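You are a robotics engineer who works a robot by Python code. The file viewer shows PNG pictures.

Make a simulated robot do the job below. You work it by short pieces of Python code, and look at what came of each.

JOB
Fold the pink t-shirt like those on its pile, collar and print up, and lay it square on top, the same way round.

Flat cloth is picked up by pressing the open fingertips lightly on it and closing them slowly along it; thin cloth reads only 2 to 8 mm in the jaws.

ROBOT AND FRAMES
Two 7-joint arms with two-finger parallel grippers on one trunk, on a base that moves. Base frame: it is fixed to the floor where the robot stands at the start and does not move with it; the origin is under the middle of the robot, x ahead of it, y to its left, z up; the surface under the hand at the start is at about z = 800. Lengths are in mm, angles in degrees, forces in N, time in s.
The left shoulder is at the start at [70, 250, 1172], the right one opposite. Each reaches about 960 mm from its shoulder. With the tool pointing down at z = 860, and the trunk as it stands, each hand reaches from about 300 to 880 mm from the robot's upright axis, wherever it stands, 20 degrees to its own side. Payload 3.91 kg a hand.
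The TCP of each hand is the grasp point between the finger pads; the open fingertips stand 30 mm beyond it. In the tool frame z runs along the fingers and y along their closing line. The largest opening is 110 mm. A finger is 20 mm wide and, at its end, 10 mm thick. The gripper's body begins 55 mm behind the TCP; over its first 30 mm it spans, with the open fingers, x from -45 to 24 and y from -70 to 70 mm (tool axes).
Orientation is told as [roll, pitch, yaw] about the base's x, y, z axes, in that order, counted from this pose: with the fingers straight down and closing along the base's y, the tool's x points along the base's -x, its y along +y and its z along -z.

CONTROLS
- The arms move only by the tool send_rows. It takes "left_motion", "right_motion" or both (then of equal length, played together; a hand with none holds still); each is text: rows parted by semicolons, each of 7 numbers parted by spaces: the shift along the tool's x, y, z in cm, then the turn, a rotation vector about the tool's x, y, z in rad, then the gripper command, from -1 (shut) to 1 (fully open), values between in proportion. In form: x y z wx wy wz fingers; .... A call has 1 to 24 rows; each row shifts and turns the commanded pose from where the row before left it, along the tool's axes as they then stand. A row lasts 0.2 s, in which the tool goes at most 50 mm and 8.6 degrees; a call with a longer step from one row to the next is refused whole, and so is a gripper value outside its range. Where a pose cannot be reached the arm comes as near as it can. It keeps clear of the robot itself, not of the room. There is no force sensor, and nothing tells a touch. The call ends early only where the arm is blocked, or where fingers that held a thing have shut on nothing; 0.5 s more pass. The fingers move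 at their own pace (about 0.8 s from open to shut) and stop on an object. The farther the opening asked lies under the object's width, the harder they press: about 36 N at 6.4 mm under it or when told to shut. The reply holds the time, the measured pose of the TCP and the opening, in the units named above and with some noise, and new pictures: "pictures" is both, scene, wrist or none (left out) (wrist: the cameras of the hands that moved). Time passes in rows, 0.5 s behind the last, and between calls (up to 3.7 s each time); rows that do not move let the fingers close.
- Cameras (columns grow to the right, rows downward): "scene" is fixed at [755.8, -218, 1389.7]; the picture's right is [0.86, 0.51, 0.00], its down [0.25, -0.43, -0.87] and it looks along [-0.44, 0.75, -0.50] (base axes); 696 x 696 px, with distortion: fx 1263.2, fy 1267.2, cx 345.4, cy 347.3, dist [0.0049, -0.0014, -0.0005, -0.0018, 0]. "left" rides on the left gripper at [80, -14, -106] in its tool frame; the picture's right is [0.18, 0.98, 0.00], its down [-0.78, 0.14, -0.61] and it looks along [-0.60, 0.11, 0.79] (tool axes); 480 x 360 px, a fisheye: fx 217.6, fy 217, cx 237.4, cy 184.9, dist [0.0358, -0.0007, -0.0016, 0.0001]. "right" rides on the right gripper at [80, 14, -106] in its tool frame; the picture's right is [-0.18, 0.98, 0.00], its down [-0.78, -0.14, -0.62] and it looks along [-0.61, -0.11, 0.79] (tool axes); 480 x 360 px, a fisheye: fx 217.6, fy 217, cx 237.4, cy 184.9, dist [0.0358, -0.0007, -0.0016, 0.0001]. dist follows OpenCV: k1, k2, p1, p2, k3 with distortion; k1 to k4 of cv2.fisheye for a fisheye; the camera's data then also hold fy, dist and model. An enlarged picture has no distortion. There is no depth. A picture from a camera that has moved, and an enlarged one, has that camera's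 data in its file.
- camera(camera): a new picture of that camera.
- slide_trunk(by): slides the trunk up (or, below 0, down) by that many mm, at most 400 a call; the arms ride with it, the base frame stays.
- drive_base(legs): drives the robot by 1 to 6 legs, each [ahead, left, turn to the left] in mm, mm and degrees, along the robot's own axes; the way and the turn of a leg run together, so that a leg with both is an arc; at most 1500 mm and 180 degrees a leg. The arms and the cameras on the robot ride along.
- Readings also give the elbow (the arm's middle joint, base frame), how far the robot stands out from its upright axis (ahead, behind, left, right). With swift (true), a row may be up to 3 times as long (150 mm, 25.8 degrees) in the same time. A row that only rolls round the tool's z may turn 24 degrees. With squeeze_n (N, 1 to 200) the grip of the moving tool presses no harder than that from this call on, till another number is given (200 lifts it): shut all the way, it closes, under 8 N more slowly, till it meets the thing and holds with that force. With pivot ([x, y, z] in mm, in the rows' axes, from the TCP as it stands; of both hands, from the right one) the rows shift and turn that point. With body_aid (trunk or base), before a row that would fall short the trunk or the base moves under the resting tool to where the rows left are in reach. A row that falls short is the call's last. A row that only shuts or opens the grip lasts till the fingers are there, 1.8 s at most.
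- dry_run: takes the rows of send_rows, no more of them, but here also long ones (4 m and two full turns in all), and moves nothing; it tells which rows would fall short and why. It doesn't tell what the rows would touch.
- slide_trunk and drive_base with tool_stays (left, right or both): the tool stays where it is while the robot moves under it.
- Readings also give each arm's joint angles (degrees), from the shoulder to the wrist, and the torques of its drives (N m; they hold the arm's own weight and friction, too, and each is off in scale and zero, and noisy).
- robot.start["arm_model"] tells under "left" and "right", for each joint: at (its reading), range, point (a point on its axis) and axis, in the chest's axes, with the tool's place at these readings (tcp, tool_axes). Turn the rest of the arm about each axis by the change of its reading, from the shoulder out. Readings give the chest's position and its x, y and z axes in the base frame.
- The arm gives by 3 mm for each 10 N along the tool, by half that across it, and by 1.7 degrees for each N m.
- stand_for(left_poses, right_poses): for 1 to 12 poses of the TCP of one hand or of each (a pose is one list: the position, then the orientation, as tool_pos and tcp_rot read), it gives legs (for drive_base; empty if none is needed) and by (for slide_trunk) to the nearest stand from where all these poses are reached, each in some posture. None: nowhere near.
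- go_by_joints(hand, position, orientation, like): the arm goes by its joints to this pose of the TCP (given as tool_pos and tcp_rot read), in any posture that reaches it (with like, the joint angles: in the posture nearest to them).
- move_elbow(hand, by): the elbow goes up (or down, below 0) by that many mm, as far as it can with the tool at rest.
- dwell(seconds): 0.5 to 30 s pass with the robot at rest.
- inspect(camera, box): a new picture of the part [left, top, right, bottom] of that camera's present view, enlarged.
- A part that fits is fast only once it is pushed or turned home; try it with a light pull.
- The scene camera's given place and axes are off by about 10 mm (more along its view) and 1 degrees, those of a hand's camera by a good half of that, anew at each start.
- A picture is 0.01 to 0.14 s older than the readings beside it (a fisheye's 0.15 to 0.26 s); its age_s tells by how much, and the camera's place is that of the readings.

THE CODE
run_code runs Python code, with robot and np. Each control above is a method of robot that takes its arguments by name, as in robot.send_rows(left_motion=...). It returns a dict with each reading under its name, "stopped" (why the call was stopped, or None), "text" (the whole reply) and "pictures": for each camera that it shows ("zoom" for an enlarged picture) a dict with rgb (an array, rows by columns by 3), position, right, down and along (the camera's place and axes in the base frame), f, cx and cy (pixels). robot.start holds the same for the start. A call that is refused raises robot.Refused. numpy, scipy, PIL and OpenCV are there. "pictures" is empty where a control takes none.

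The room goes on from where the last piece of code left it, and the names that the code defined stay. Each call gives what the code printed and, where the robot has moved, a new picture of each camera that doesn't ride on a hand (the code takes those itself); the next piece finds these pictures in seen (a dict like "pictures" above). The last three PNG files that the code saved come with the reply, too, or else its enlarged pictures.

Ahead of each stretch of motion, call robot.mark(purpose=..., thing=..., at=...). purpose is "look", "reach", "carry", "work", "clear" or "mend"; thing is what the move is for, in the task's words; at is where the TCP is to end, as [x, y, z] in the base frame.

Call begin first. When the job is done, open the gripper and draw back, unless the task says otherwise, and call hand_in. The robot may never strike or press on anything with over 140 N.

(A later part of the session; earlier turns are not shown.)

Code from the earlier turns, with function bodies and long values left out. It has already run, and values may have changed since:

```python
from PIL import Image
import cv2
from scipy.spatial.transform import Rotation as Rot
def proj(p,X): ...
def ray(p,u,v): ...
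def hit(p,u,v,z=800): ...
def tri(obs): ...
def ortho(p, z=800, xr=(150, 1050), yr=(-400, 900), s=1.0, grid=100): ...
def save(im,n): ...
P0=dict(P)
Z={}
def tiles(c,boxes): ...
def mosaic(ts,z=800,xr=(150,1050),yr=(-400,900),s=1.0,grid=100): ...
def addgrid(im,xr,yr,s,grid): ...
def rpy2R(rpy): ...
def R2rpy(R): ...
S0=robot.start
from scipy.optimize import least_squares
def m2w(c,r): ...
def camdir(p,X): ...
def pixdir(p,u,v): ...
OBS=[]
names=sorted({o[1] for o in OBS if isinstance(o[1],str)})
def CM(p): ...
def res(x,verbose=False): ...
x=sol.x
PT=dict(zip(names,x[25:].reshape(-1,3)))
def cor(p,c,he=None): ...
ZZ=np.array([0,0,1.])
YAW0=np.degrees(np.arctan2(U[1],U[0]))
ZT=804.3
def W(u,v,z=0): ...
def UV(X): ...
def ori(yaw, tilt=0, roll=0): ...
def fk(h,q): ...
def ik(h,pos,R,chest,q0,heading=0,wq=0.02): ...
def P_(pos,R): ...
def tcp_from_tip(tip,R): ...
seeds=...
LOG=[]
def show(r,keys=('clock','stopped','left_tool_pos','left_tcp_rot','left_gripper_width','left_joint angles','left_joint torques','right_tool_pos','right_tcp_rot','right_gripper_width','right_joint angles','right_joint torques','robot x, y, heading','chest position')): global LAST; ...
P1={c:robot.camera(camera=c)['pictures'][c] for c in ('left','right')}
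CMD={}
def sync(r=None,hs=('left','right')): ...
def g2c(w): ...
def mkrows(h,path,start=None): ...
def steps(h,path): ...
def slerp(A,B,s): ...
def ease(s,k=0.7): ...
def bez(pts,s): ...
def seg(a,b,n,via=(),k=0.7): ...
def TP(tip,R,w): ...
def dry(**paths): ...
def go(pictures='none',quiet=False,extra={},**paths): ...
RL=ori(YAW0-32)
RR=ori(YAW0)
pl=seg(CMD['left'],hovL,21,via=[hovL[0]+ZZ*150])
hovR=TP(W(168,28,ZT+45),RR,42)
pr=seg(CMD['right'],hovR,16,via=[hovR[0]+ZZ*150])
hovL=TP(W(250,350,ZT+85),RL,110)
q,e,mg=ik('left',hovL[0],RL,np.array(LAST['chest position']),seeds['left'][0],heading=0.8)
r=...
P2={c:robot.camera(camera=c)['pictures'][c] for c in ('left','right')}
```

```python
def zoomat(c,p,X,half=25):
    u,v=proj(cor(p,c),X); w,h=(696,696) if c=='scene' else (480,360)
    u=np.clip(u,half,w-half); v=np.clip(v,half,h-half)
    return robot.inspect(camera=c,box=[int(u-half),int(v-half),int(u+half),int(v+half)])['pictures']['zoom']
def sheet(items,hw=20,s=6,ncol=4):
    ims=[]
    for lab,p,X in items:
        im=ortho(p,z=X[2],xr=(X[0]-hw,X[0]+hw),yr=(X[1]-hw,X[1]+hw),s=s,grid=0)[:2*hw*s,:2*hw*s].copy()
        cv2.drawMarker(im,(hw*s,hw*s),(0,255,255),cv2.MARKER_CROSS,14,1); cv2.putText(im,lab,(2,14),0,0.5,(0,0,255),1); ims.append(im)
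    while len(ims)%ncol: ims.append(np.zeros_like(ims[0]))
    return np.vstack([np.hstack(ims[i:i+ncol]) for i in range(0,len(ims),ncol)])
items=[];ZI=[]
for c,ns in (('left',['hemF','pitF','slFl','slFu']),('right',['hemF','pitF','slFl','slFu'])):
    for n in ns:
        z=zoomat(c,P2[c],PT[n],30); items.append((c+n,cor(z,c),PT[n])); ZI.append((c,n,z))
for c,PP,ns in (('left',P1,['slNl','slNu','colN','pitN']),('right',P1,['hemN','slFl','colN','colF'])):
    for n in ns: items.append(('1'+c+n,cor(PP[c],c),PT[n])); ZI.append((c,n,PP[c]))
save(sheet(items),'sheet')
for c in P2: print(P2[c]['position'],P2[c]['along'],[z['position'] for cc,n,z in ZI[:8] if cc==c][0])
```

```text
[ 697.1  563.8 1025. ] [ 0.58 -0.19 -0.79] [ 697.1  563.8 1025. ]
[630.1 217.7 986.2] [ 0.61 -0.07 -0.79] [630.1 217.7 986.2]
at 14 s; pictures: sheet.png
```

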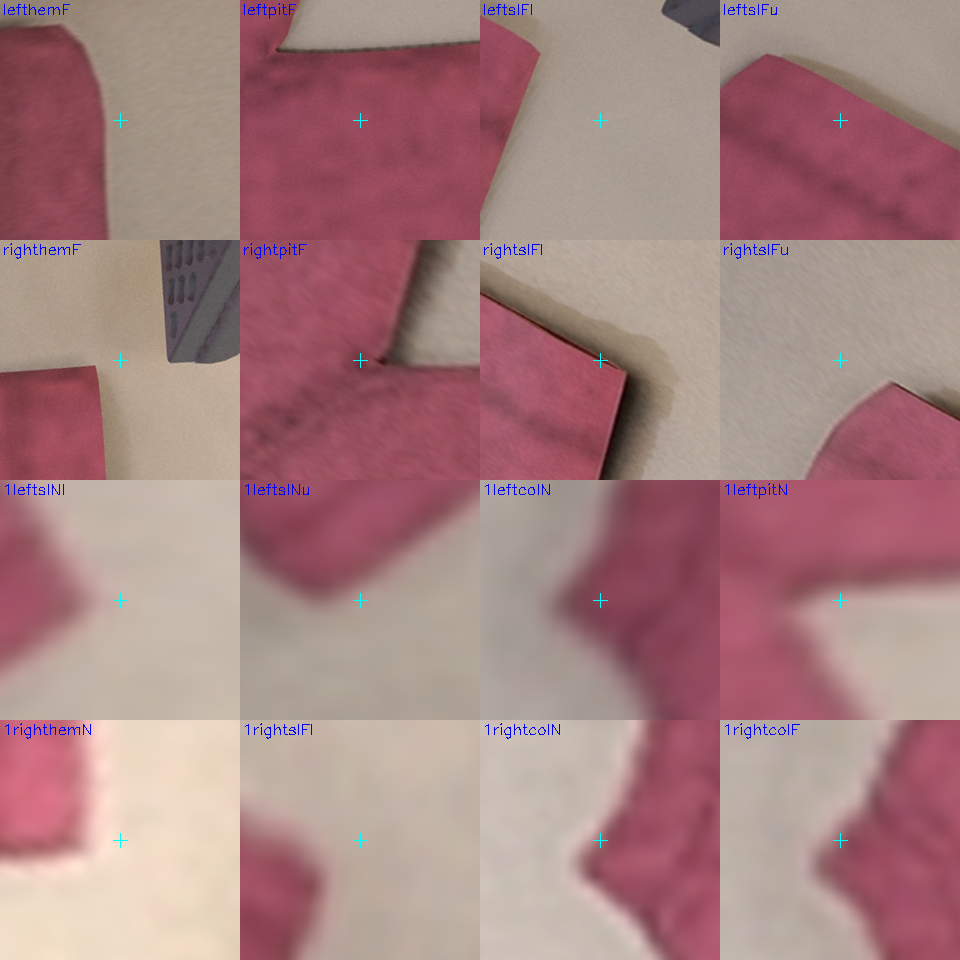

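```python
def sheetpt(i,px,py,items,hw=20,s=6,ncol=4):
    lab,p,X=items[i]; cx=(i%ncol)*2*hw*s+hw*s; cy=(i//ncol)*2*hw*s+hw*s
    G=np.array([X[0]-(py-cy)/s,X[1]-(px-cx)/s,X[2]]); return camdir(p,G)
picks=[(70,25),(277,50),(540,54),(768,54),(96,366),(384,363),(627,372),(892,382),(90,603),(318,603),(555,606),(790,597),(90,855),(328,876),(576,865),(813,868)]
VW={'left':('left',P0['left'],S0),'right':('right',P0['right'],S0),'scene':('scene',P0['scene'],None)}
VW.update({'left1':('left',P1['left'],LOG[0]),'right1':('right',P1['right'],LOG[0]),'left2':('left',P2['left'],LAST),'right2':('right',P2['right'],LAST)})
OB2=[(c,k,d,0.8 if not isinstance(k,str) else (4 if k=='cone' else 1.2)) for c,k,d in OBS]
for i,(px,py) in enumerate(picks):
    c,n,_=ZI[i]; OB2.append((c+('2' if i<8 else '1'),n,sheetpt(i,px,py,items),(3 if i==0 else 0.7) if i<8 else 1.5))
vn=[v for v in VW if v!='scene']
def unpack(x):
    cam={c:x[6*i:6*i+6] for i,c in enumerate(('left','right','scene'))}; k=18
    ve={v:x[k+6*i:k+6*i+6] for i,v in enumerate(vn)}; k+=6*len(vn)
    return cam,ve,x[k:k+3],x[k+3],dict(zip(names,x[k+4:].reshape(-1,3)))
def vT(v,ve,be,X):
    # told -> true for a point tied to view v
    c,p,rd=VW[v]; t=np.array(rd[c+'_tool_pos']); X=t+Rot.from_rotvec(ve[v][3:]).apply(X-t)+ve[v][:3]
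    if v[-1] in '12':
        b=np.array([-25,437,0.]); X=b+Rot.from_rotvec([0,0,be[2]]).apply(X-b)+np.array([be[0],be[1],0])
    return X
def res2(x,verbose=False):
    cam,ve,be,zt,pts=unpack(x); r=[]
    for c in cam: r+=list(cam[c][:3]/(8 if c=='scene' else 4))+list(cam[c][3:]/np.radians(0.8 if c=='scene' else 0.5))
    for v in vn: r+=list(ve[v][:3]/2.5)+list(ve[v][3:]/np.radians(0.3))
    for c in ('left','right'): r+=list((ve[c]-ve[c+'1'])[:3]/0.7)+list((ve[c]-ve[c+'1'])[3:]/np.radians(0.15))
    r+=[be[0]/4,be[1]/4,be[2]/np.radians(0.5),(zt-800)/15]
    for n in names:
        if n in('tNL','tFL'): r.append((pts[n][2]-zt)/0.5)
        elif n not in('pcF','pcN','cone'): r.append((pts[n][2]-zt-3)/1.2)
    cc={}
    for v,(c,p,rd) in VW.items():
        C=CM(p); pos=p['position']+C@cam[c][:3]; C=C@Rot.from_rotvec(cam[c][3:]).as_matrix()
        if c!='scene':
            Q=vT(v,ve,be,np.vstack([pos,pos+C.T])); pos=Q[0]; C=(Q[1:]-pos).T
        cc[v]=(pos,C)
    for v,k,d,sg in OB2:
        pos,C=cc[v]
        X=pts[k] if isinstance(k,str) else vT(k[0],ve,be,np.array(S0[k[0]+'_tool_pos'])+rpy2R(S0[k[0]+'_tcp_rot'])@np.array([k[1],k[2],30.]))
        w=C.T@(X-pos); L=np.linalg.norm(w); e=(w/L-d)*L; r+=list(e/sg)
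        if verbose and np.linalg.norm(e)>1: print(v,k,np.linalg.norm(e).round(1))
    return np.array(r)
x0=np.r_[x[:18],np.zeros(6*len(vn)+3),804,x[25:]]
sol2=least_squares(res2,x0,x_scale='jac'); res2(sol2.x,True); cam,ve,be,zt,pts=unpack(sol2.x); print(sol2.cost)
for c in cam: print(c,cam[c][:3],np.degrees(cam[c][3:]))
for v in ve: print(v,ve[v][:3],np.degrees(ve[v][3:]))
print(be[:2],np.degrees(be[2]),zt)
for n in names: print(n,pts[n],pts[n]-PT[n])
cov=np.linalg.inv(sol2.jac.T@sol2.jac)
for v in ('left2','right2'):
    c=v[:-1]; t=np.array(LAST[c+'_tool_pos']); off=vT(v,ve,be,t)-t
    g=np.zeros(len(x0)); g[18+6*len(vn)+3]=1; g[18+6*vn.index(v)+2]=-1
    print(v,'true-told',off,'table told z',zt-off[2],'+-',np.sqrt(g@cov@g))
```

```text
left pitF 1.4
scene colN 1.0
left2 hemF 4.0
left1 colN 1.3
left1 pitN 1.4
28.03071947549991
left [ 5.97 -0.74  0.68] [0.39 0.58 0.32]
right [1.9  3.94 3.1 ] [-0.84  0.73  0.05]
scene [ -4.66   8.32 -15.12] [0.45 0.19 0.63]
left [-0.93  0.33 -3.15] [0.16 0.03 0.02]
right [2.32 1.23 2.45] [ 0.03 -0.08 -0.03]
left1 [-0.8   0.25 -2.73] [ 0.06 -0.    0.02]
right1 [2.34 1.24 2.29] [ 0.06 -0.13 -0.01]
left2 [-6.02 -2.58 -1.26] [ 0.05  0.19 -0.18]
right2 [2.63 1.21 2.38] [ 0.14 -0.09  0.06]
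[ 0.52 -1.71] -0.14728116237962063 799.7981278432954
colF [574.64 673.49 803.2 ] [ 3.52  5.95 -4.56]
colN [462.31 667.24 802.89] [ 1.86  5.14 -4.21]
cone [ 350.9  -102.2   852.81] [ 2.02 -1.82 -4.2 ]
hemF [729.99 184.86 802.92] [ 5.52  0.63 -4.4 ]
hemN [368.76 162.38 803.14] [ 1.76 -0.11 -4.46]
pcF [389.27  97.24 847.24] [ 2.01 -0.46 -3.99]
pcN [283.93  88.09 848.43] [ 1.29 -0.7  -3.96]
pitF [714.41 475.2  801.53] [ 5.95  5.4  -5.18]
pitN [349.06 451.82 801.94] [ 1.25  2.88 -4.66]
slFl [750.72 462.57 803.64] [ 5.4   2.99 -3.93]
slFu [806.94 566.8  802.58] [ 7.2   5.81 -4.75]
slNl [315.36 435.62 803.51] [ 0.79  2.15 -4.41]
slNu [247.08 530.5  802.91] [-0.09  3.33 -4.53]
tFL [870.87 922.48 799.8 ] [ 8.   11.89 -4.53]
tNL [157.96 875.79 799.75] [-2.01  7.98 -4.57]
left2 true-told [-5.25 -6.33 -1.26] table told z 801.0582590413824 +- 2.461294972654317
right2 true-told [ 2.57 -2.4   2.38] table told z 797.4200879286082 +- 1.9608032757689409
at 14 s; pictures: none, as the robot has not moved
```

```python
CAL={c:cam[c].copy() for c in cam}; PT={n:pts[n].copy() for n in names}; ZT=799.8
hm=(PT['hemN']+PT['hemF'])/2; cm=(PT['colN']+PT['colF'])/2
V=cm-hm; V[2]=0; V/=np.linalg.norm(V); U=np.array([V[1],-V[0],0]); O=np.array([hm[0],hm[1],0]); YAW0=np.degrees(np.arctan2(U[1],U[0])); print(O,YAW0)
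for n in names: print(n,UV(PT[n]))
OFF={'left':np.array([-5.3,-6.3,-1.3]),'right':np.array([2.6,-2.4,2.4])} # true - told
def T(h,u,v,dz,R,w): return TP(W(u,v,ZT+dz)-OFF[h],R,w)
CMD['left']=[hovL[0],RL,110.]
RL=ori(YAW0-32); RR=ori(YAW0)
sF=UV(PT['slFu']); e=UV(PT['slFu'])-UV(PT['slFl']); e=e[:2]/np.linalg.norm(e[:2]); print(e)
gL=sF[:2]-33*e-13*np.array([e[1],-e[0]]); gR=np.array([181-13,29.]); print(gL,gR)
aL=T('left',*gL,9,RL,42); aR=T('right',*gR,9,RR,42)
pl=seg(CMD['left'],aL,6); pr=seg(CMD['right'],aR,6)
robot.mark(purpose='reach',thing='far sleeve and far hem corner of the pink t-shirt',at=[float(v) for v in aL[0]])
r=go(left=pl,right=pr)
def tipzoom(h,name=None):
    b={'left':[170,110,290,210],'right':[180,100,300,200]}[h]
    return robot.inspect(camera=h,box=b)['pictures']['zoom']
def tips(name='tips'):
    zs=[tipzoom(h) for h in ('left','right')]; Image.fromarray(np.hstack([z['rgb'] for z in zs])).resize((1440,720),Image.LANCZOS).save(name+'.png'); return zs
Z['t1']=tips()
```

```text
[549.38 173.62   0.  ] 3.5593851841701474
colF [ 56.25 497.34 803.2 ]
colN [-56.25 498.08 802.89]
cone [-215.22 -262.96  852.81]
hemF [180.97   0.01 802.92]
hemN [-180.97   -0.01  803.14]
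pcF [-164.54  -66.29  847.24]
pcN [-270.25  -68.88  848.43]
pitF [183.44 290.75 801.53]
pitN [-182.66  290.1   801.94]
slFl [218.89 275.9  803.64]
slFu [281.47 376.44 802.58]
slNl [-217.3   276.03  803.51]
slNu [-279.55  374.96  802.91]
tFL [367.36 727.46 799.8 ]
tNL [-347.07  725.12  799.75]
[0.53 0.85]
[253.   355.29] [168.  29.]
clock 16.7
stopped None
left pos [787.8, 550.1, 839.7] err [ 2.7 -0.1 -0.4] [ 0.1  0.3 -0.1] w 42.1 
   q [79.3, -4.7, -87.4, 12.9, 84.2, -80.4, -11.4] tau [22.49, -1.24, 1.92, -0.24, 0.14, -0.01, -0.01]
right pos [712.1, 213.7, 837.7] err [-0.6 -1.7  1.3] [0.1 0.3 0.1] w 42.1 
   q [80.0, 28.6, -93.7, 63.1, -94.0, 78.4, -147.7] tau [29.67, 0.76, 8.63, 0.36, 0.08, 0.12, 0.21]
at 17 s; pictures: scene, tips.png
```

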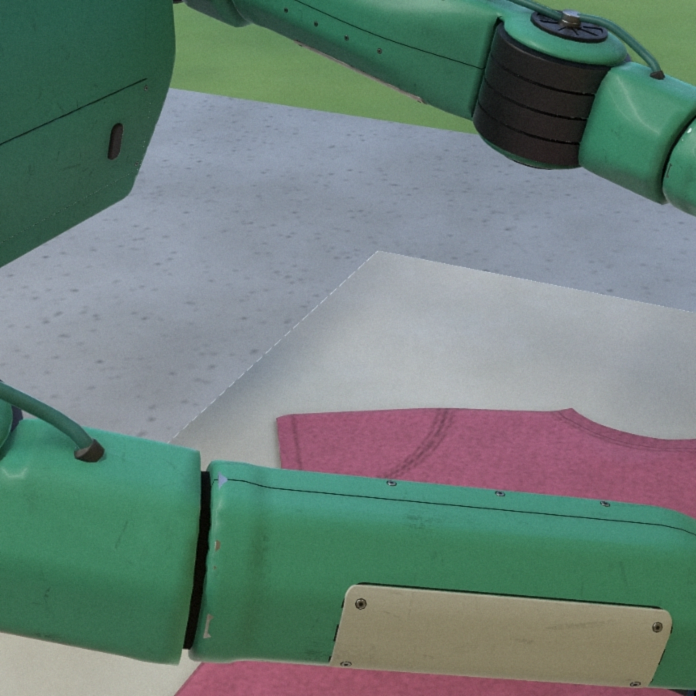

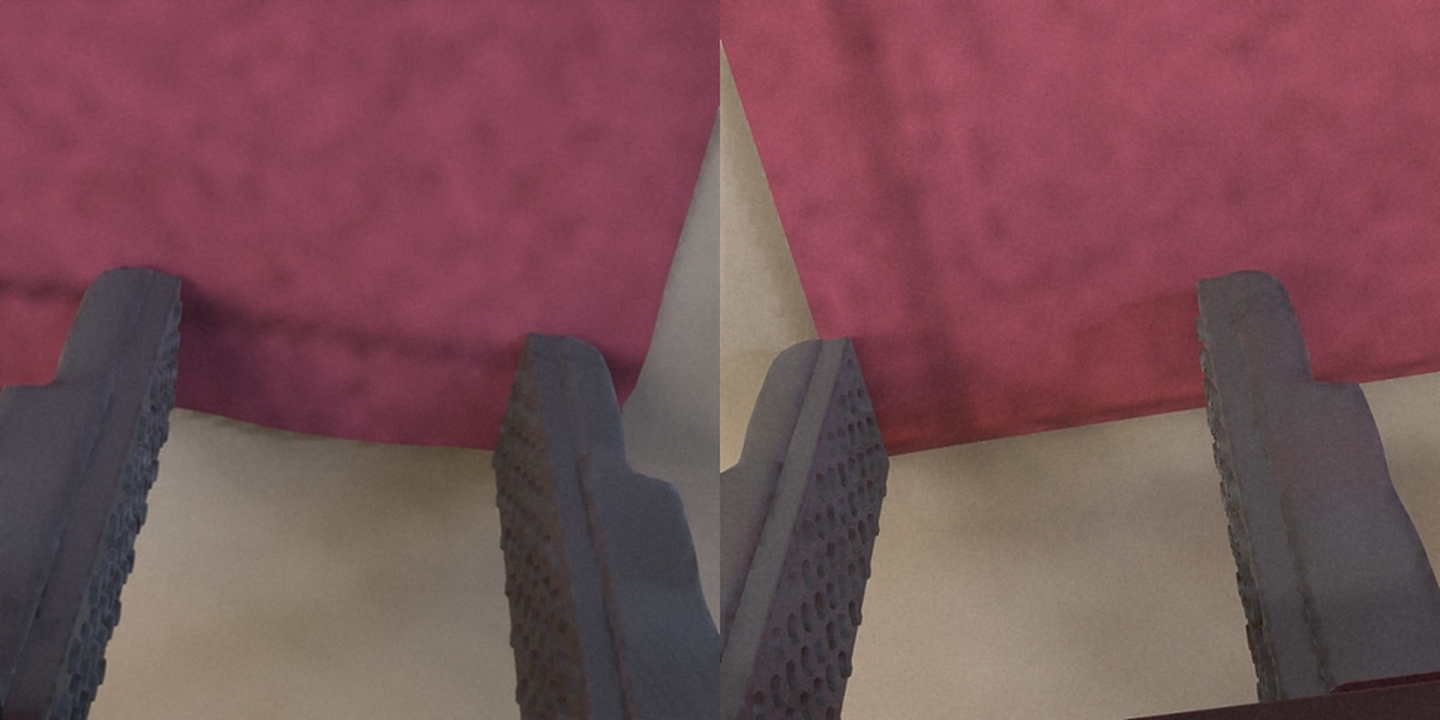

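```python
gL=gL-5*np.array([e[1],-e[0]]); gR=gR+np.array([-1,2.])
bL=T('left',*gL,1,RL,42); bR=T('right',*gR,0,RR,42)
pl=seg(CMD['left'],bL,3); pr=seg(CMD['right'],bR,3)
r=go(left=pl,right=pr); print(r['chest position'],r['chest axes'])
Z['t2']=tips()
```

```text
clock 17.8
stopped None
left pos [783.3, 551.5, 838.5] err [ 2.6 -1.1  6.4] [-0.  -0.4 -0.2] w 42.1 
   q [78.8, -0.7, -87.6, 21.3, 83.4, -79.8, -7.1] tau [15.43, -0.73, 1.5, -0.51, 0.26, -0.52, -0.03]
right pos [710.8, 216.4, 829.4] err [-0.7 -0.9  2. ] [0.1 0.2 0.1] w 42.1 
   q [79.3, 28.1, -93.9, 62.6, -94.3, 77.7, -147.7] tau [28.25, 0.0, 7.45, 0.29, 0.1, 0.19, 0.06]
[-23.3, 434.4, 1171.2] [[0.9999, 0.0142, -0.0039], [-0.0141, 0.9999, 0.0009], [0.0039, -0.0008, 1.0]]
at 18 s; pictures: scene, tips.png
```

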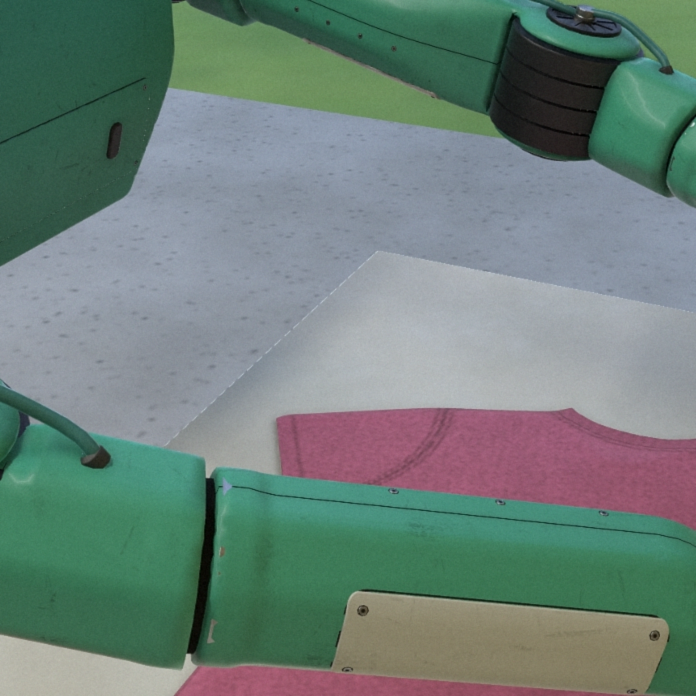

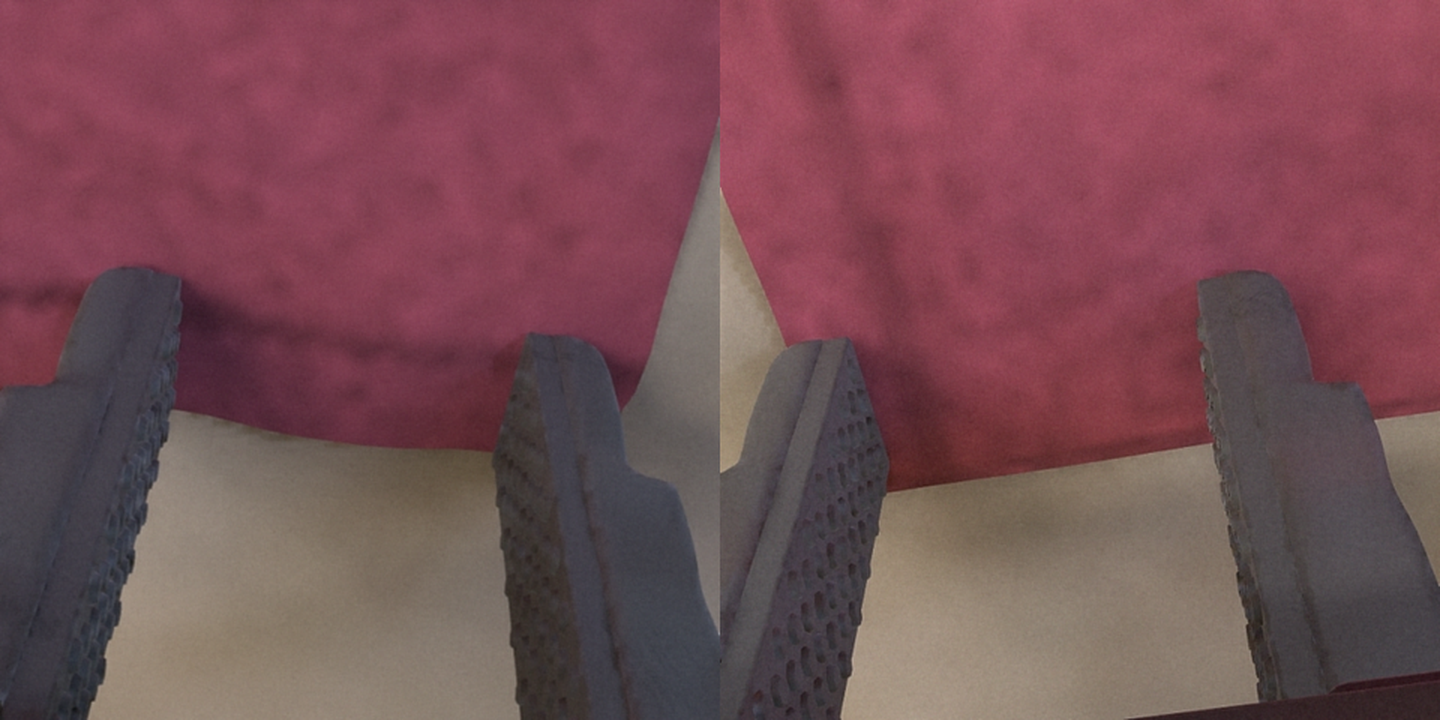

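```python
bL=T('left',*gL,3,RL,42); bR=T('right',*gR,-4,RR,42)
r=go(left=seg(CMD['left'],bL,2),right=seg(CMD['right'],bR,2))
Z['t3']=tips()
```

```text
clock 18.4
stopped None
left pos [782.8, 551.8, 838.6] err [ 2.1 -0.8  4.5] [-0.1 -0.4 -0.2] w 42.1 
   q [78.8, -0.7, -87.6, 21.2, 83.4, -79.9, -7.2] tau [17.66, -0.48, 1.93, -0.03, 0.05, -0.34, 0.06]
right pos [710.8, 216.4, 828.5] err [-0.7 -0.9  5.1] [-0.   0.2  0.1] w 42.1 
   q [79.2, 28.1, -93.9, 62.4, -94.4, 77.6, -147.7] tau [24.39, 0.46, 4.7, 0.25, 0.08, -0.09, 0.27]
at 18 s; pictures: scene, tips.png
```

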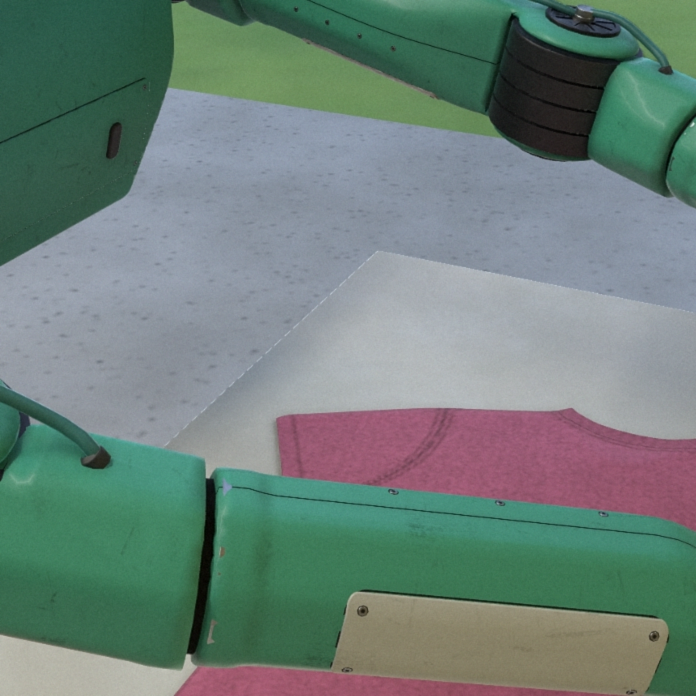

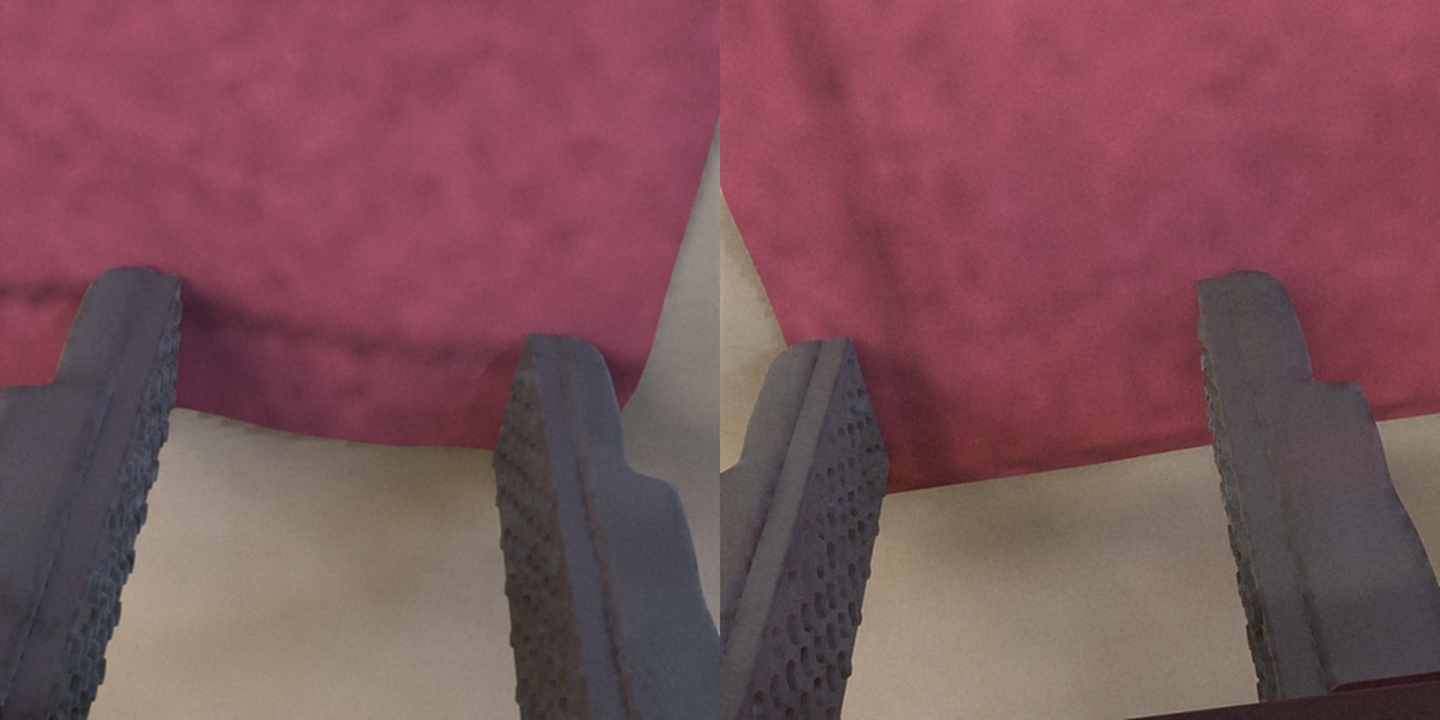

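```python
ws=[38,34,30,26,22,18,13,8,0,0,0]
def closing(h,ws,shift):
    p,R,w0=CMD[h]; return [(p+shift*min(1,(w0-w)/(w0-6)),R,w) for w in ws]
robot.mark(purpose='work',thing='pinch far sleeve and hem corner of the pink t-shirt',at=[float(v) for v in bL[0]])
r=go(left=closing('left',ws,np.zeros(3)),right=closing('right',ws,V*16))
Z['t4']=tips()
def both(name='both'):
    ps={c:robot.camera(camera=c)['pictures'][c] for c in ('left','right')}
    Image.fromarray(np.hstack([ps[c]['rgb'] for c in ps])).resize((1680,630),Image.LANCZOS).save(name+'.png'); return ps
P3=both()
```

```text
clock 25.8
stopped None
left pos [781.7, 552.4, 838.6] err [ 1.  -0.2  4.5] [-0.1 -0.3  0.1] w 4.0 
   q [78.7, -0.2, -87.3, 22.2, 83.2, -80.1, -6.5] tau [18.24, -0.62, 2.21, -0.11, 0.09, -0.06, 0.03]
right pos [710.2, 231.7, 828.7] err [-0.3 -1.6  5.3] [-0.2 -0.3  0. ] w 7.9 
   q [79.3, 26.8, -94.1, 62.7, -95.0, 77.5, -146.0] tau [23.6, -0.52, 5.64, 0.79, 0.37, -0.14, 0.09]
at 26 s; pictures: scene, tips.png, both.png
```

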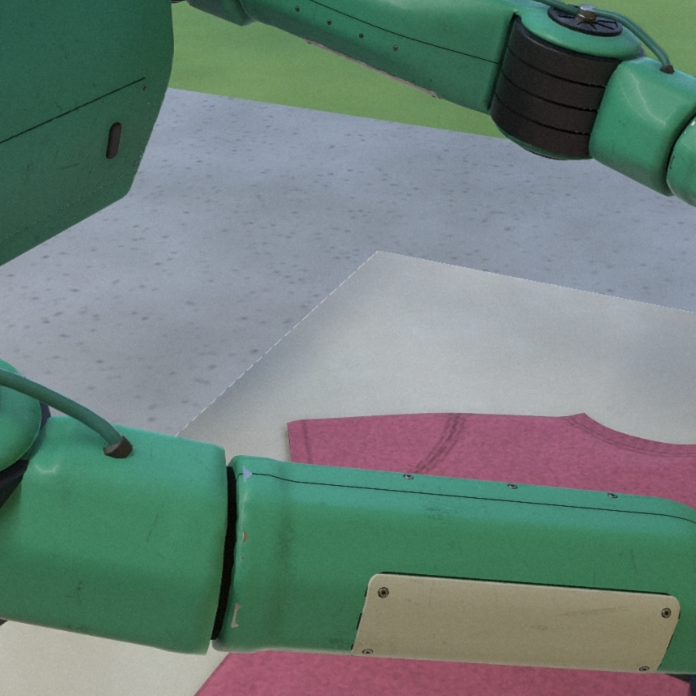

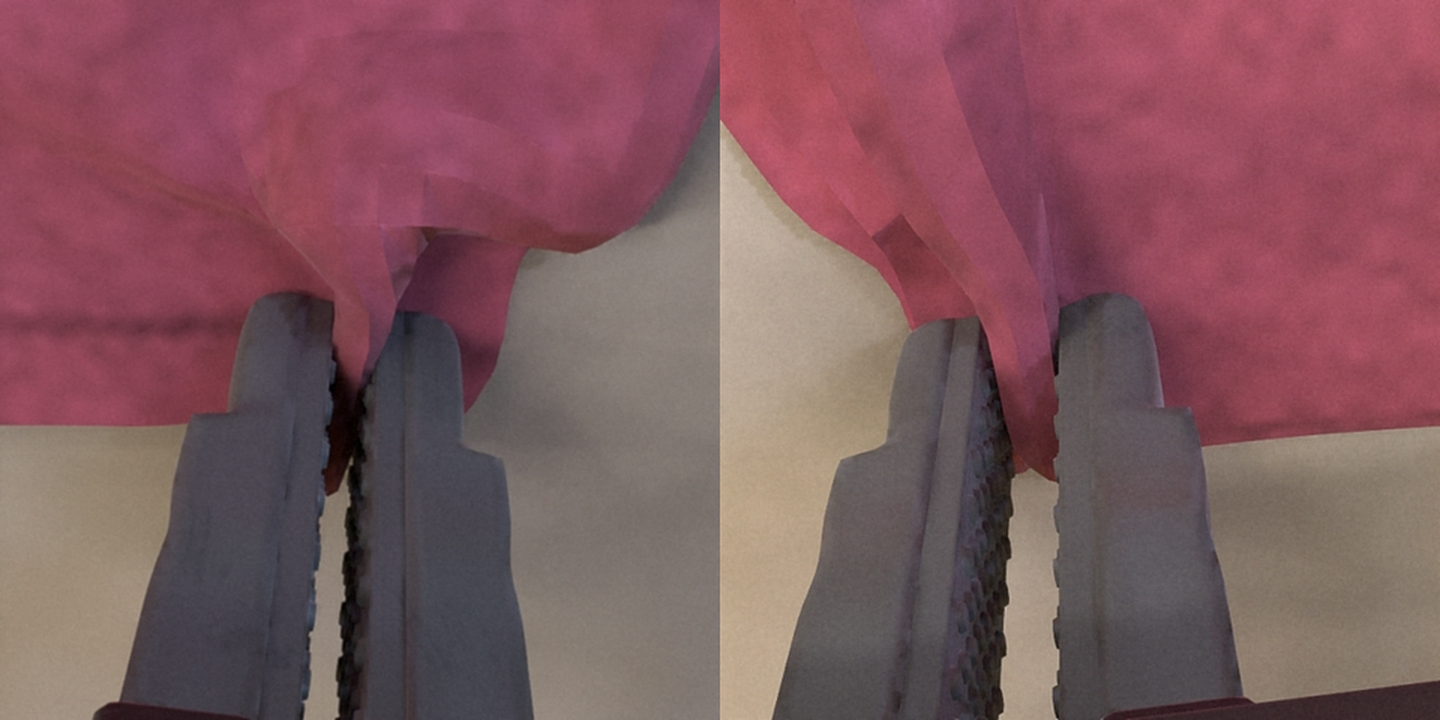

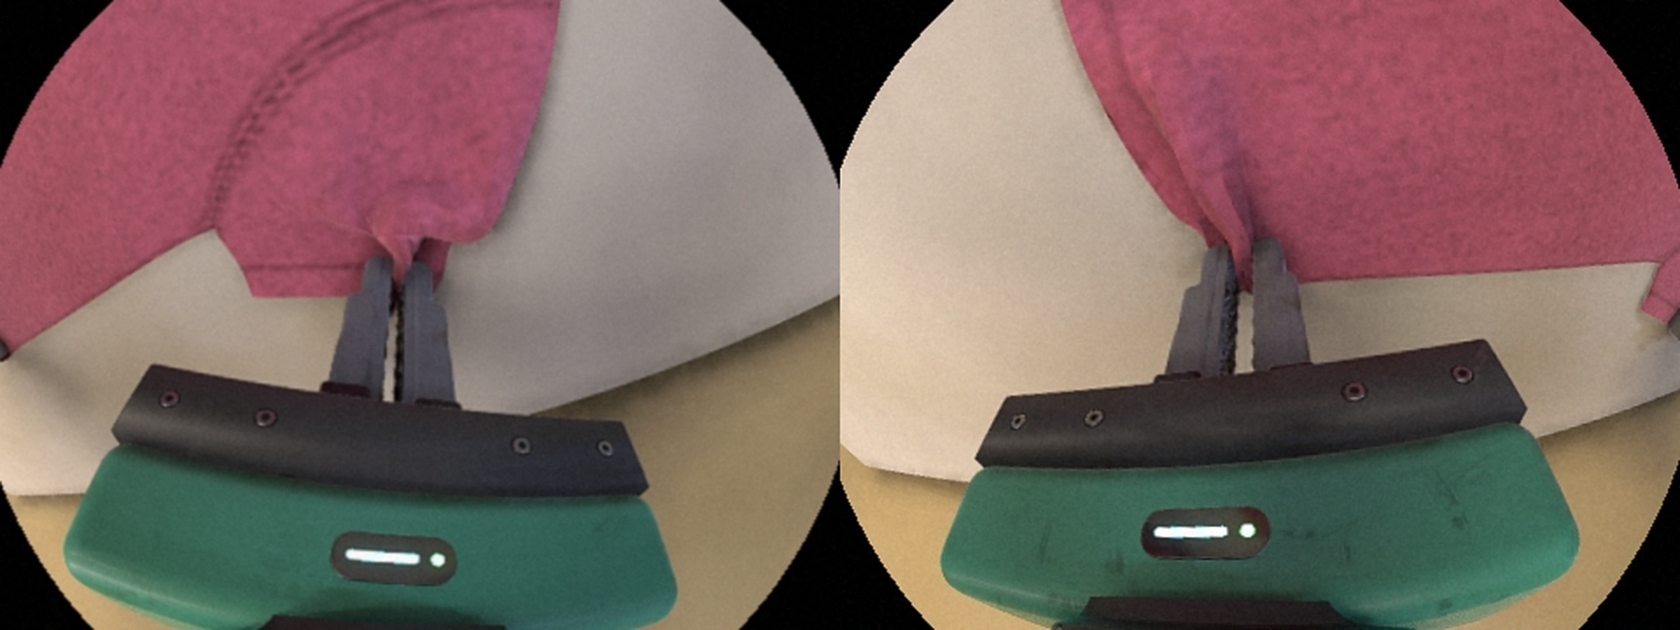

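```python
sc=cor(seen['scene'],'scene')
for a,b in (((277,417),(288,422)),((571,408),(584,413)),((176,695),(196,695))):
    print(UV(hit(sc,*a,803)),UV(hit(sc,*b,803)))
def orthoUV(ps,z=803,ur=(-300,320),vr=(-60,560),s=1.5,grid=50):
    us=np.arange(ur[1],ur[0],-1/s); vs=np.arange(vr[1],vr[0],-1/s)
    A,B=np.meshgrid(us,vs,indexing='ij'); Wd=O+A[...,None]*U+B[...,None]*V+ZZ*z
    out=np.zeros(A.shape+(3,),np.uint8); best=np.zeros(A.shape)
    for p in ps:
        uv=proj(p,Wd).astype(np.float32); h,w=p['rgb'].shape[:2]
        ok=(uv[...,0]>1)&(uv[...,0]<w-2)&(uv[...,1]>1)&(uv[...,1]<h-2)
        s_=ok*p['f']*(0.5 if p.get('model')=='fisheye' else 1)
        im=cv2.remap(p['rgb'],uv[...,0],uv[...,1],cv2.INTER_CUBIC); m=s_>best; out[m]=im[m]; best[m]=s_[m]
    return addgrid(out,ur,vr,s,grid)
OFF['left'][2]=-5.5; OFF['right'][2]=4.5   # from the touches
def cv_(p,c): return cor(p,c,OFF.get(c))
save(np.hstack([orthoUV([cv_(P3[c],c)],ur=(0,320),s=1.3) for c in P3]),'o')
for h in OFF: print(h,UV(np.array(LAST[h+'_tool_pos'])+OFF[h]),UV(CMD[h][0]+OFF[h]))
```

```text
[-279.89  375.98  803.  ] [-267.52  373.1   803.  ]
[-55.77 499.32 803.  ] [-43.19 496.36 803.  ]
[-178.56   60.94  803.  ] [-167.08   66.48  803.  ]
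left [249.71 357.67 833.1 ] [248.75 357.93 828.6 ]
right [166.57  45.43 833.2 ] [167.   47.  827.9]
at 26 s; pictures: o.png
```

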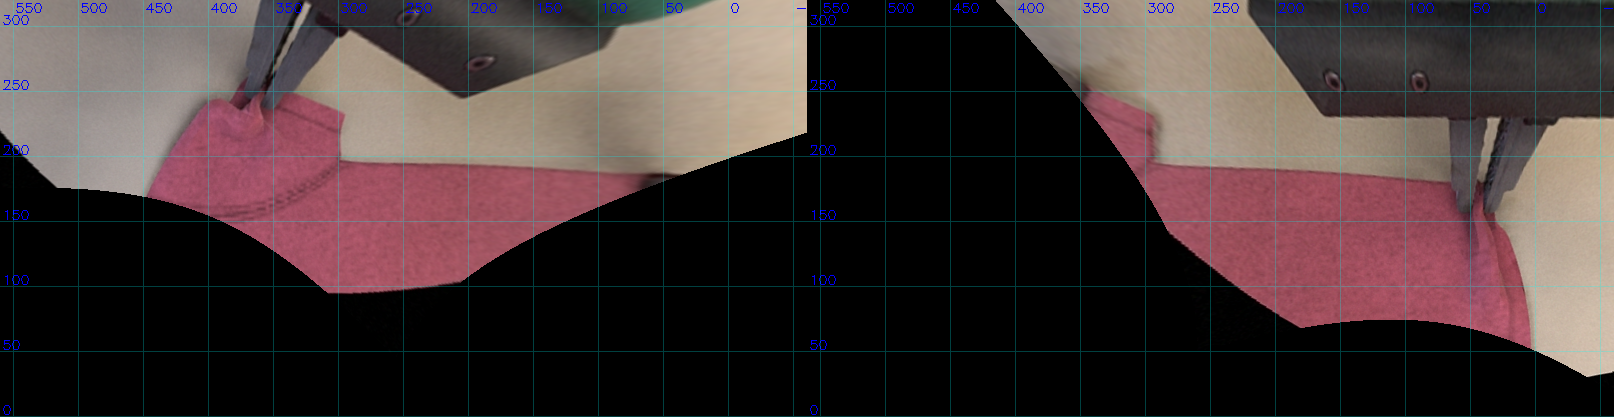

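```python
uf=108.
def flapA(th):
    s=th/180; c,sn=np.cos(np.radians(th)),np.sin(np.radians(th))
    RLr=141+(137-141)*s; RRr=59+(52-59)*s
    L=T('left',uf+RLr*c,358-3*s,2+14*s+0.86*RLr*sn,ori(YAW0-32+50*s,35*s),0)
    Rr=T('right',uf+RRr*c,47+1*s,2+14*s+0.9*RRr*sn,ori(YAW0,35*s),0)
    return L,Rr
full=[flapA(t) for t in np.linspace(0,180,21)[1:]]
dry(left=[a for a,b in full],right=[b for a,b in full])
ths=[4,10,18,27,37,47,57,67,77,87,96,104,110]
pp=[flapA(t) for t in ths]
robot.mark(purpose='work',thing='fold the far side of the pink t-shirt in',at=[float(v) for v in full[-1][0][0]])
r=go(left=[a for a,b in pp],right=[b for a,b in pp])
P4=both()
```

```text
DRY {'left': (np.float64(23.0), np.float64(3.1)), 'right': (np.float64(13.0), np.float64(1.8))} every row is in reach
clock 29.5
stopped None
left pos [582.1, 538.6, 956.6] err [-0.  -0.2  0.8] [-0.   0.3 -0.1] w 3.6 
   q [88.4, 31.8, -93.3, 106.2, 66.7, -81.5, 77.9] tau [16.77, -0.5, 9.35, -0.6, -0.14, -0.07, 0.15]
right pos [621.5, 227.4, 881.1] err [-0.5 -1.   1. ] [ 0.3  0.1 -0.1] w 3.6 
   q [83.1, 44.9, -97.2, 102.1, -116.4, 67.5, -119.1] tau [23.71, 1.04, 9.42, 1.25, -0.17, -0.08, 0.2]
at 30 s; pictures: scene, both.png
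```

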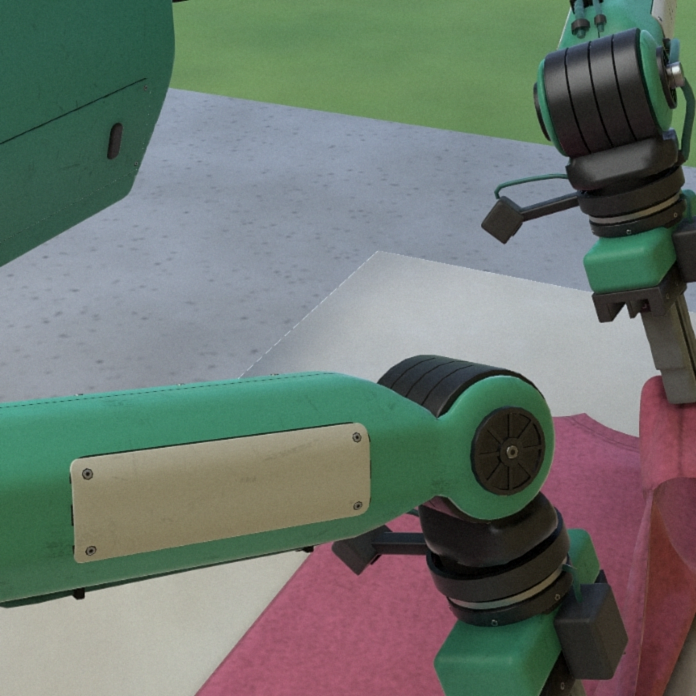

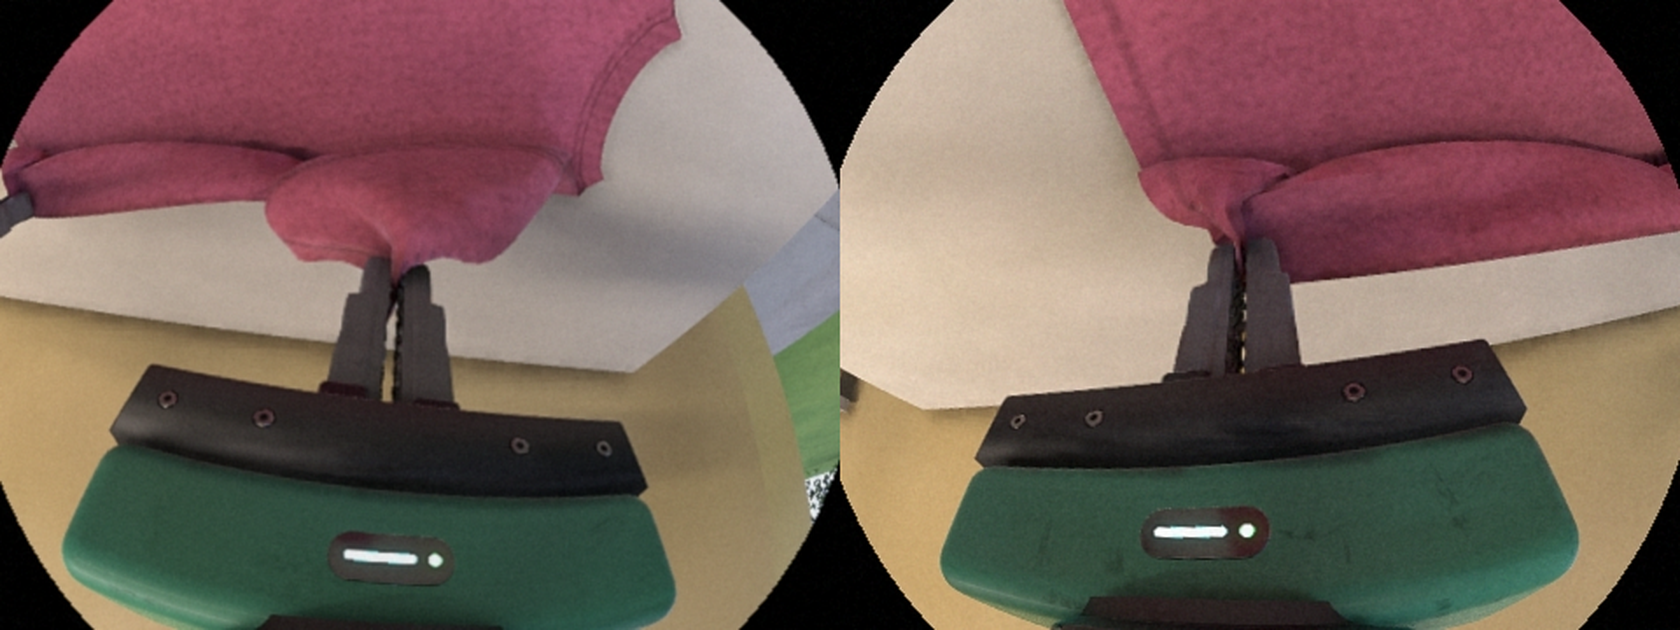

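```python
save(robot.inspect(camera='scene',box=[396,360,696,696])['pictures']['zoom']['rgb'],'z1')
save(robot.inspect(camera='left',box=[0,40,240,200])['pictures']['zoom']['rgb'],'z2')
zs=[robot.inspect(camera='right',box=[150,60,310,200])['pictures']['zoom']['rgb'],robot.inspect(camera='right',box=[330,50,480,200])['pictures']['zoom']['rgb'],robot.inspect(camera='left',box=[140,60,360,200])['pictures']['zoom']['rgb']]
save(np.hstack(zs),'z3')
```

```text
at 30 s; pictures: z1.png, z2.png, z3.png
```

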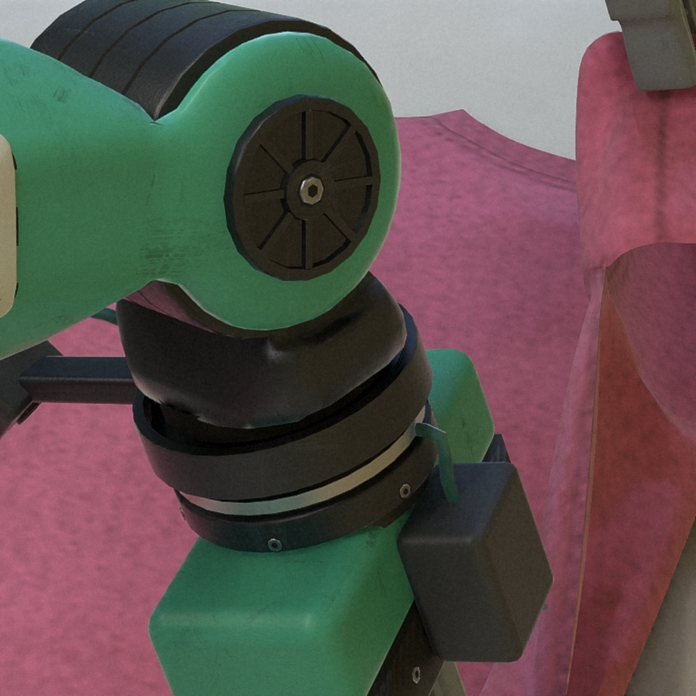

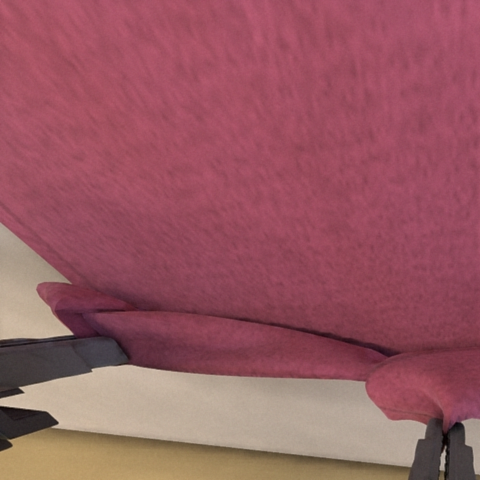

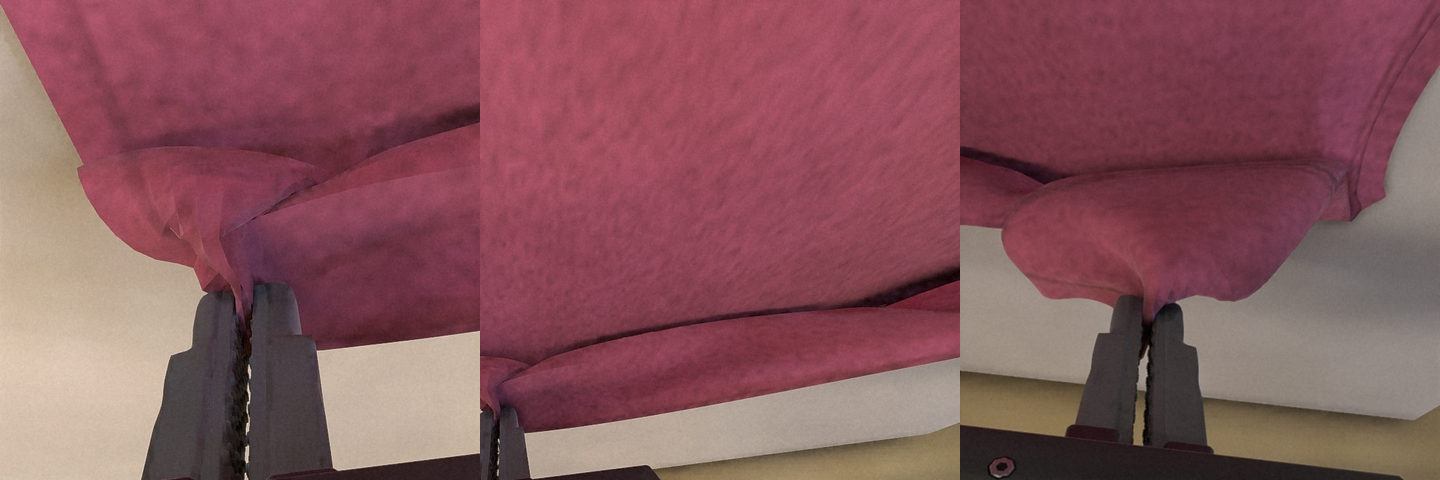

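```python
def flapA2(th):
    s=th/180; c,sn=np.cos(np.radians(th)),np.sin(np.radians(th)); k=(th-110)/70
    tl=35*110/180+(48-35*110/180)*k
    RLr=141+(137-141)*s+2*k; RRr=59+(52-59)*s+3*k
    L=T('left',uf+RLr*c,358-3*s,2+14*s+5*k+0.86*RLr*sn,ori(YAW0-32+50*s-8*k,tl),0)
    Rr=T('right',uf+RRr*c,47+1*s-3*k,2+14*s+4*k+0.9*RRr*sn,ori(YAW0,tl),0)
    return L,Rr
pp=[flapA2(t) for t in [115,122,130,138,146,154,162,169,175,180]]
d=dry(left=[a for a,b in pp],right=[b for a,b in pp])
if 'every row' in d['text']:
    r=go(left=[a for a,b in pp],right=[b for a,b in pp]); P5=both()
```

```text
DRY {'left': (np.float64(19.5), np.float64(3.3)), 'right': (np.float64(8.5), np.float64(3.0))} every row is in reach
clock 32.7
stopped None
left pos [479.6, 526.5, 847.3] err [-0.4 -0.6  0.9] [0.  0.2 0. ] w 3.6 
   q [75.9, 25.6, -109.8, 122.5, 21.8, -98.2, 117.4] tau [14.18, -0.03, 7.3, 4.02, -0.36, -0.31, 0.08]
right pos [573.7, 221.9, 835.8] err [-0.9 -0.9  0.4] [ 0.   0.3 -0.1] w 3.6 
   q [75.1, 51.2, -106.1, 117.1, -164.0, 61.2, -88.8] tau [18.22, 3.1, 7.62, 1.54, -0.39, 0.23, 0.35]
at 33 s; pictures: scene, both.png
```

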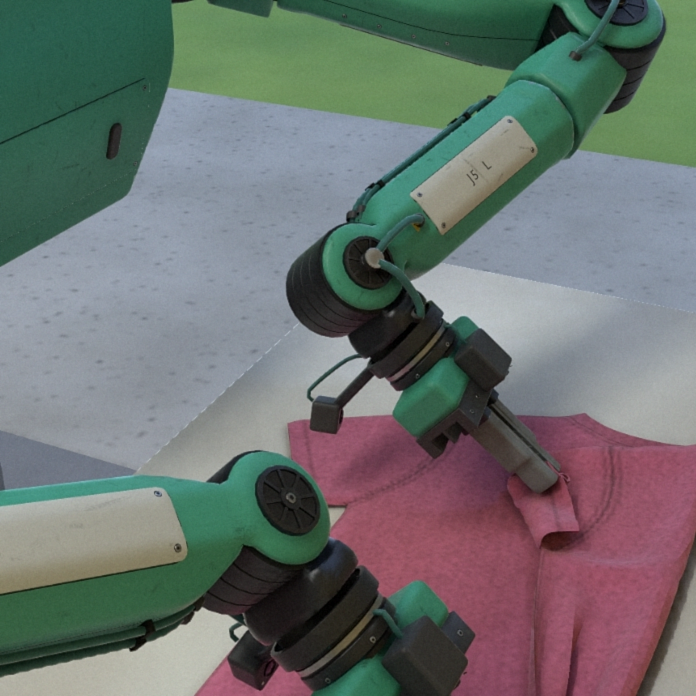

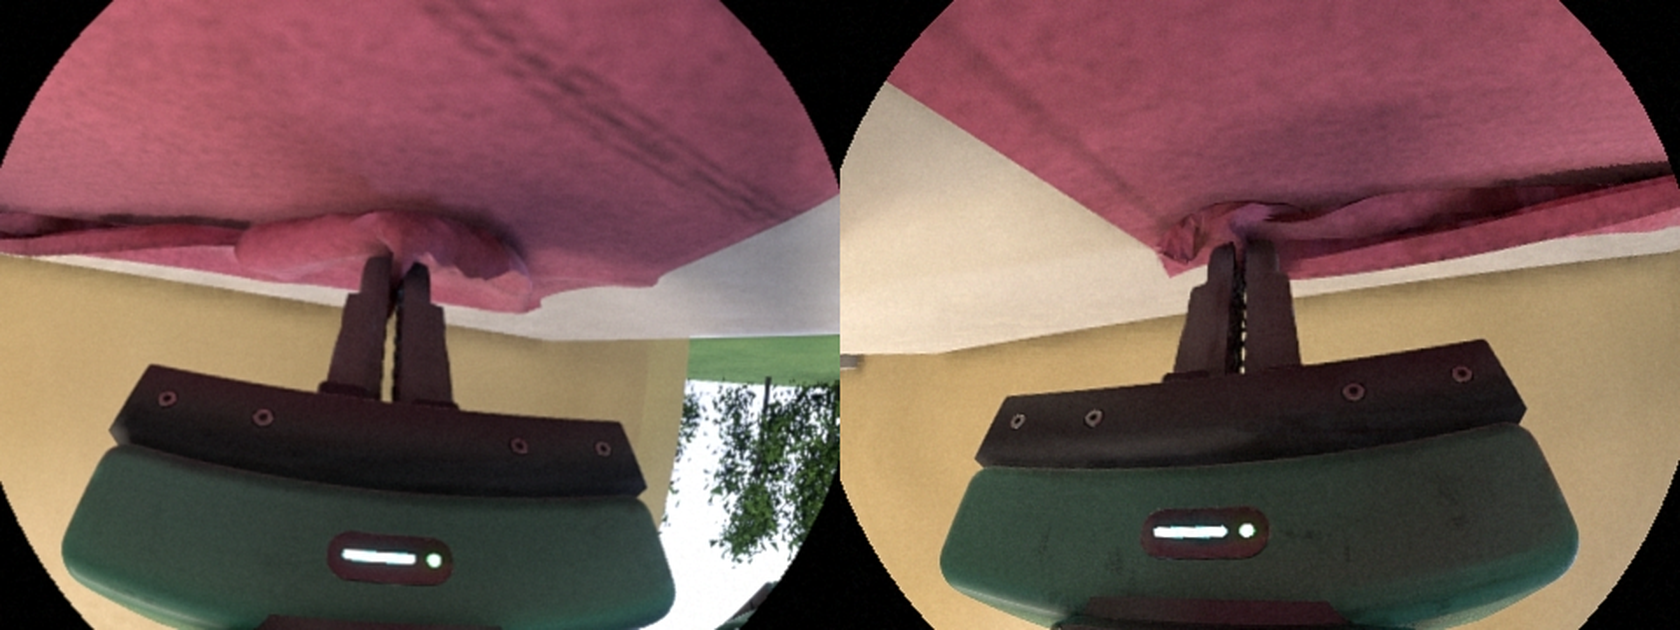

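```python
zs=tiles('scene',[[460,400,696,696],[480,440,620,580]])
save(zs[0]['rgb'],'z1')
save(orthoUV([cor(seen['scene'],'scene')]+[cor(z,'scene') for z in zs],z=805,ur=(-300,200),vr=(0,560),s=2,grid=20),'o')
```

```text
at 33 s; pictures: z1.png, o.png
```

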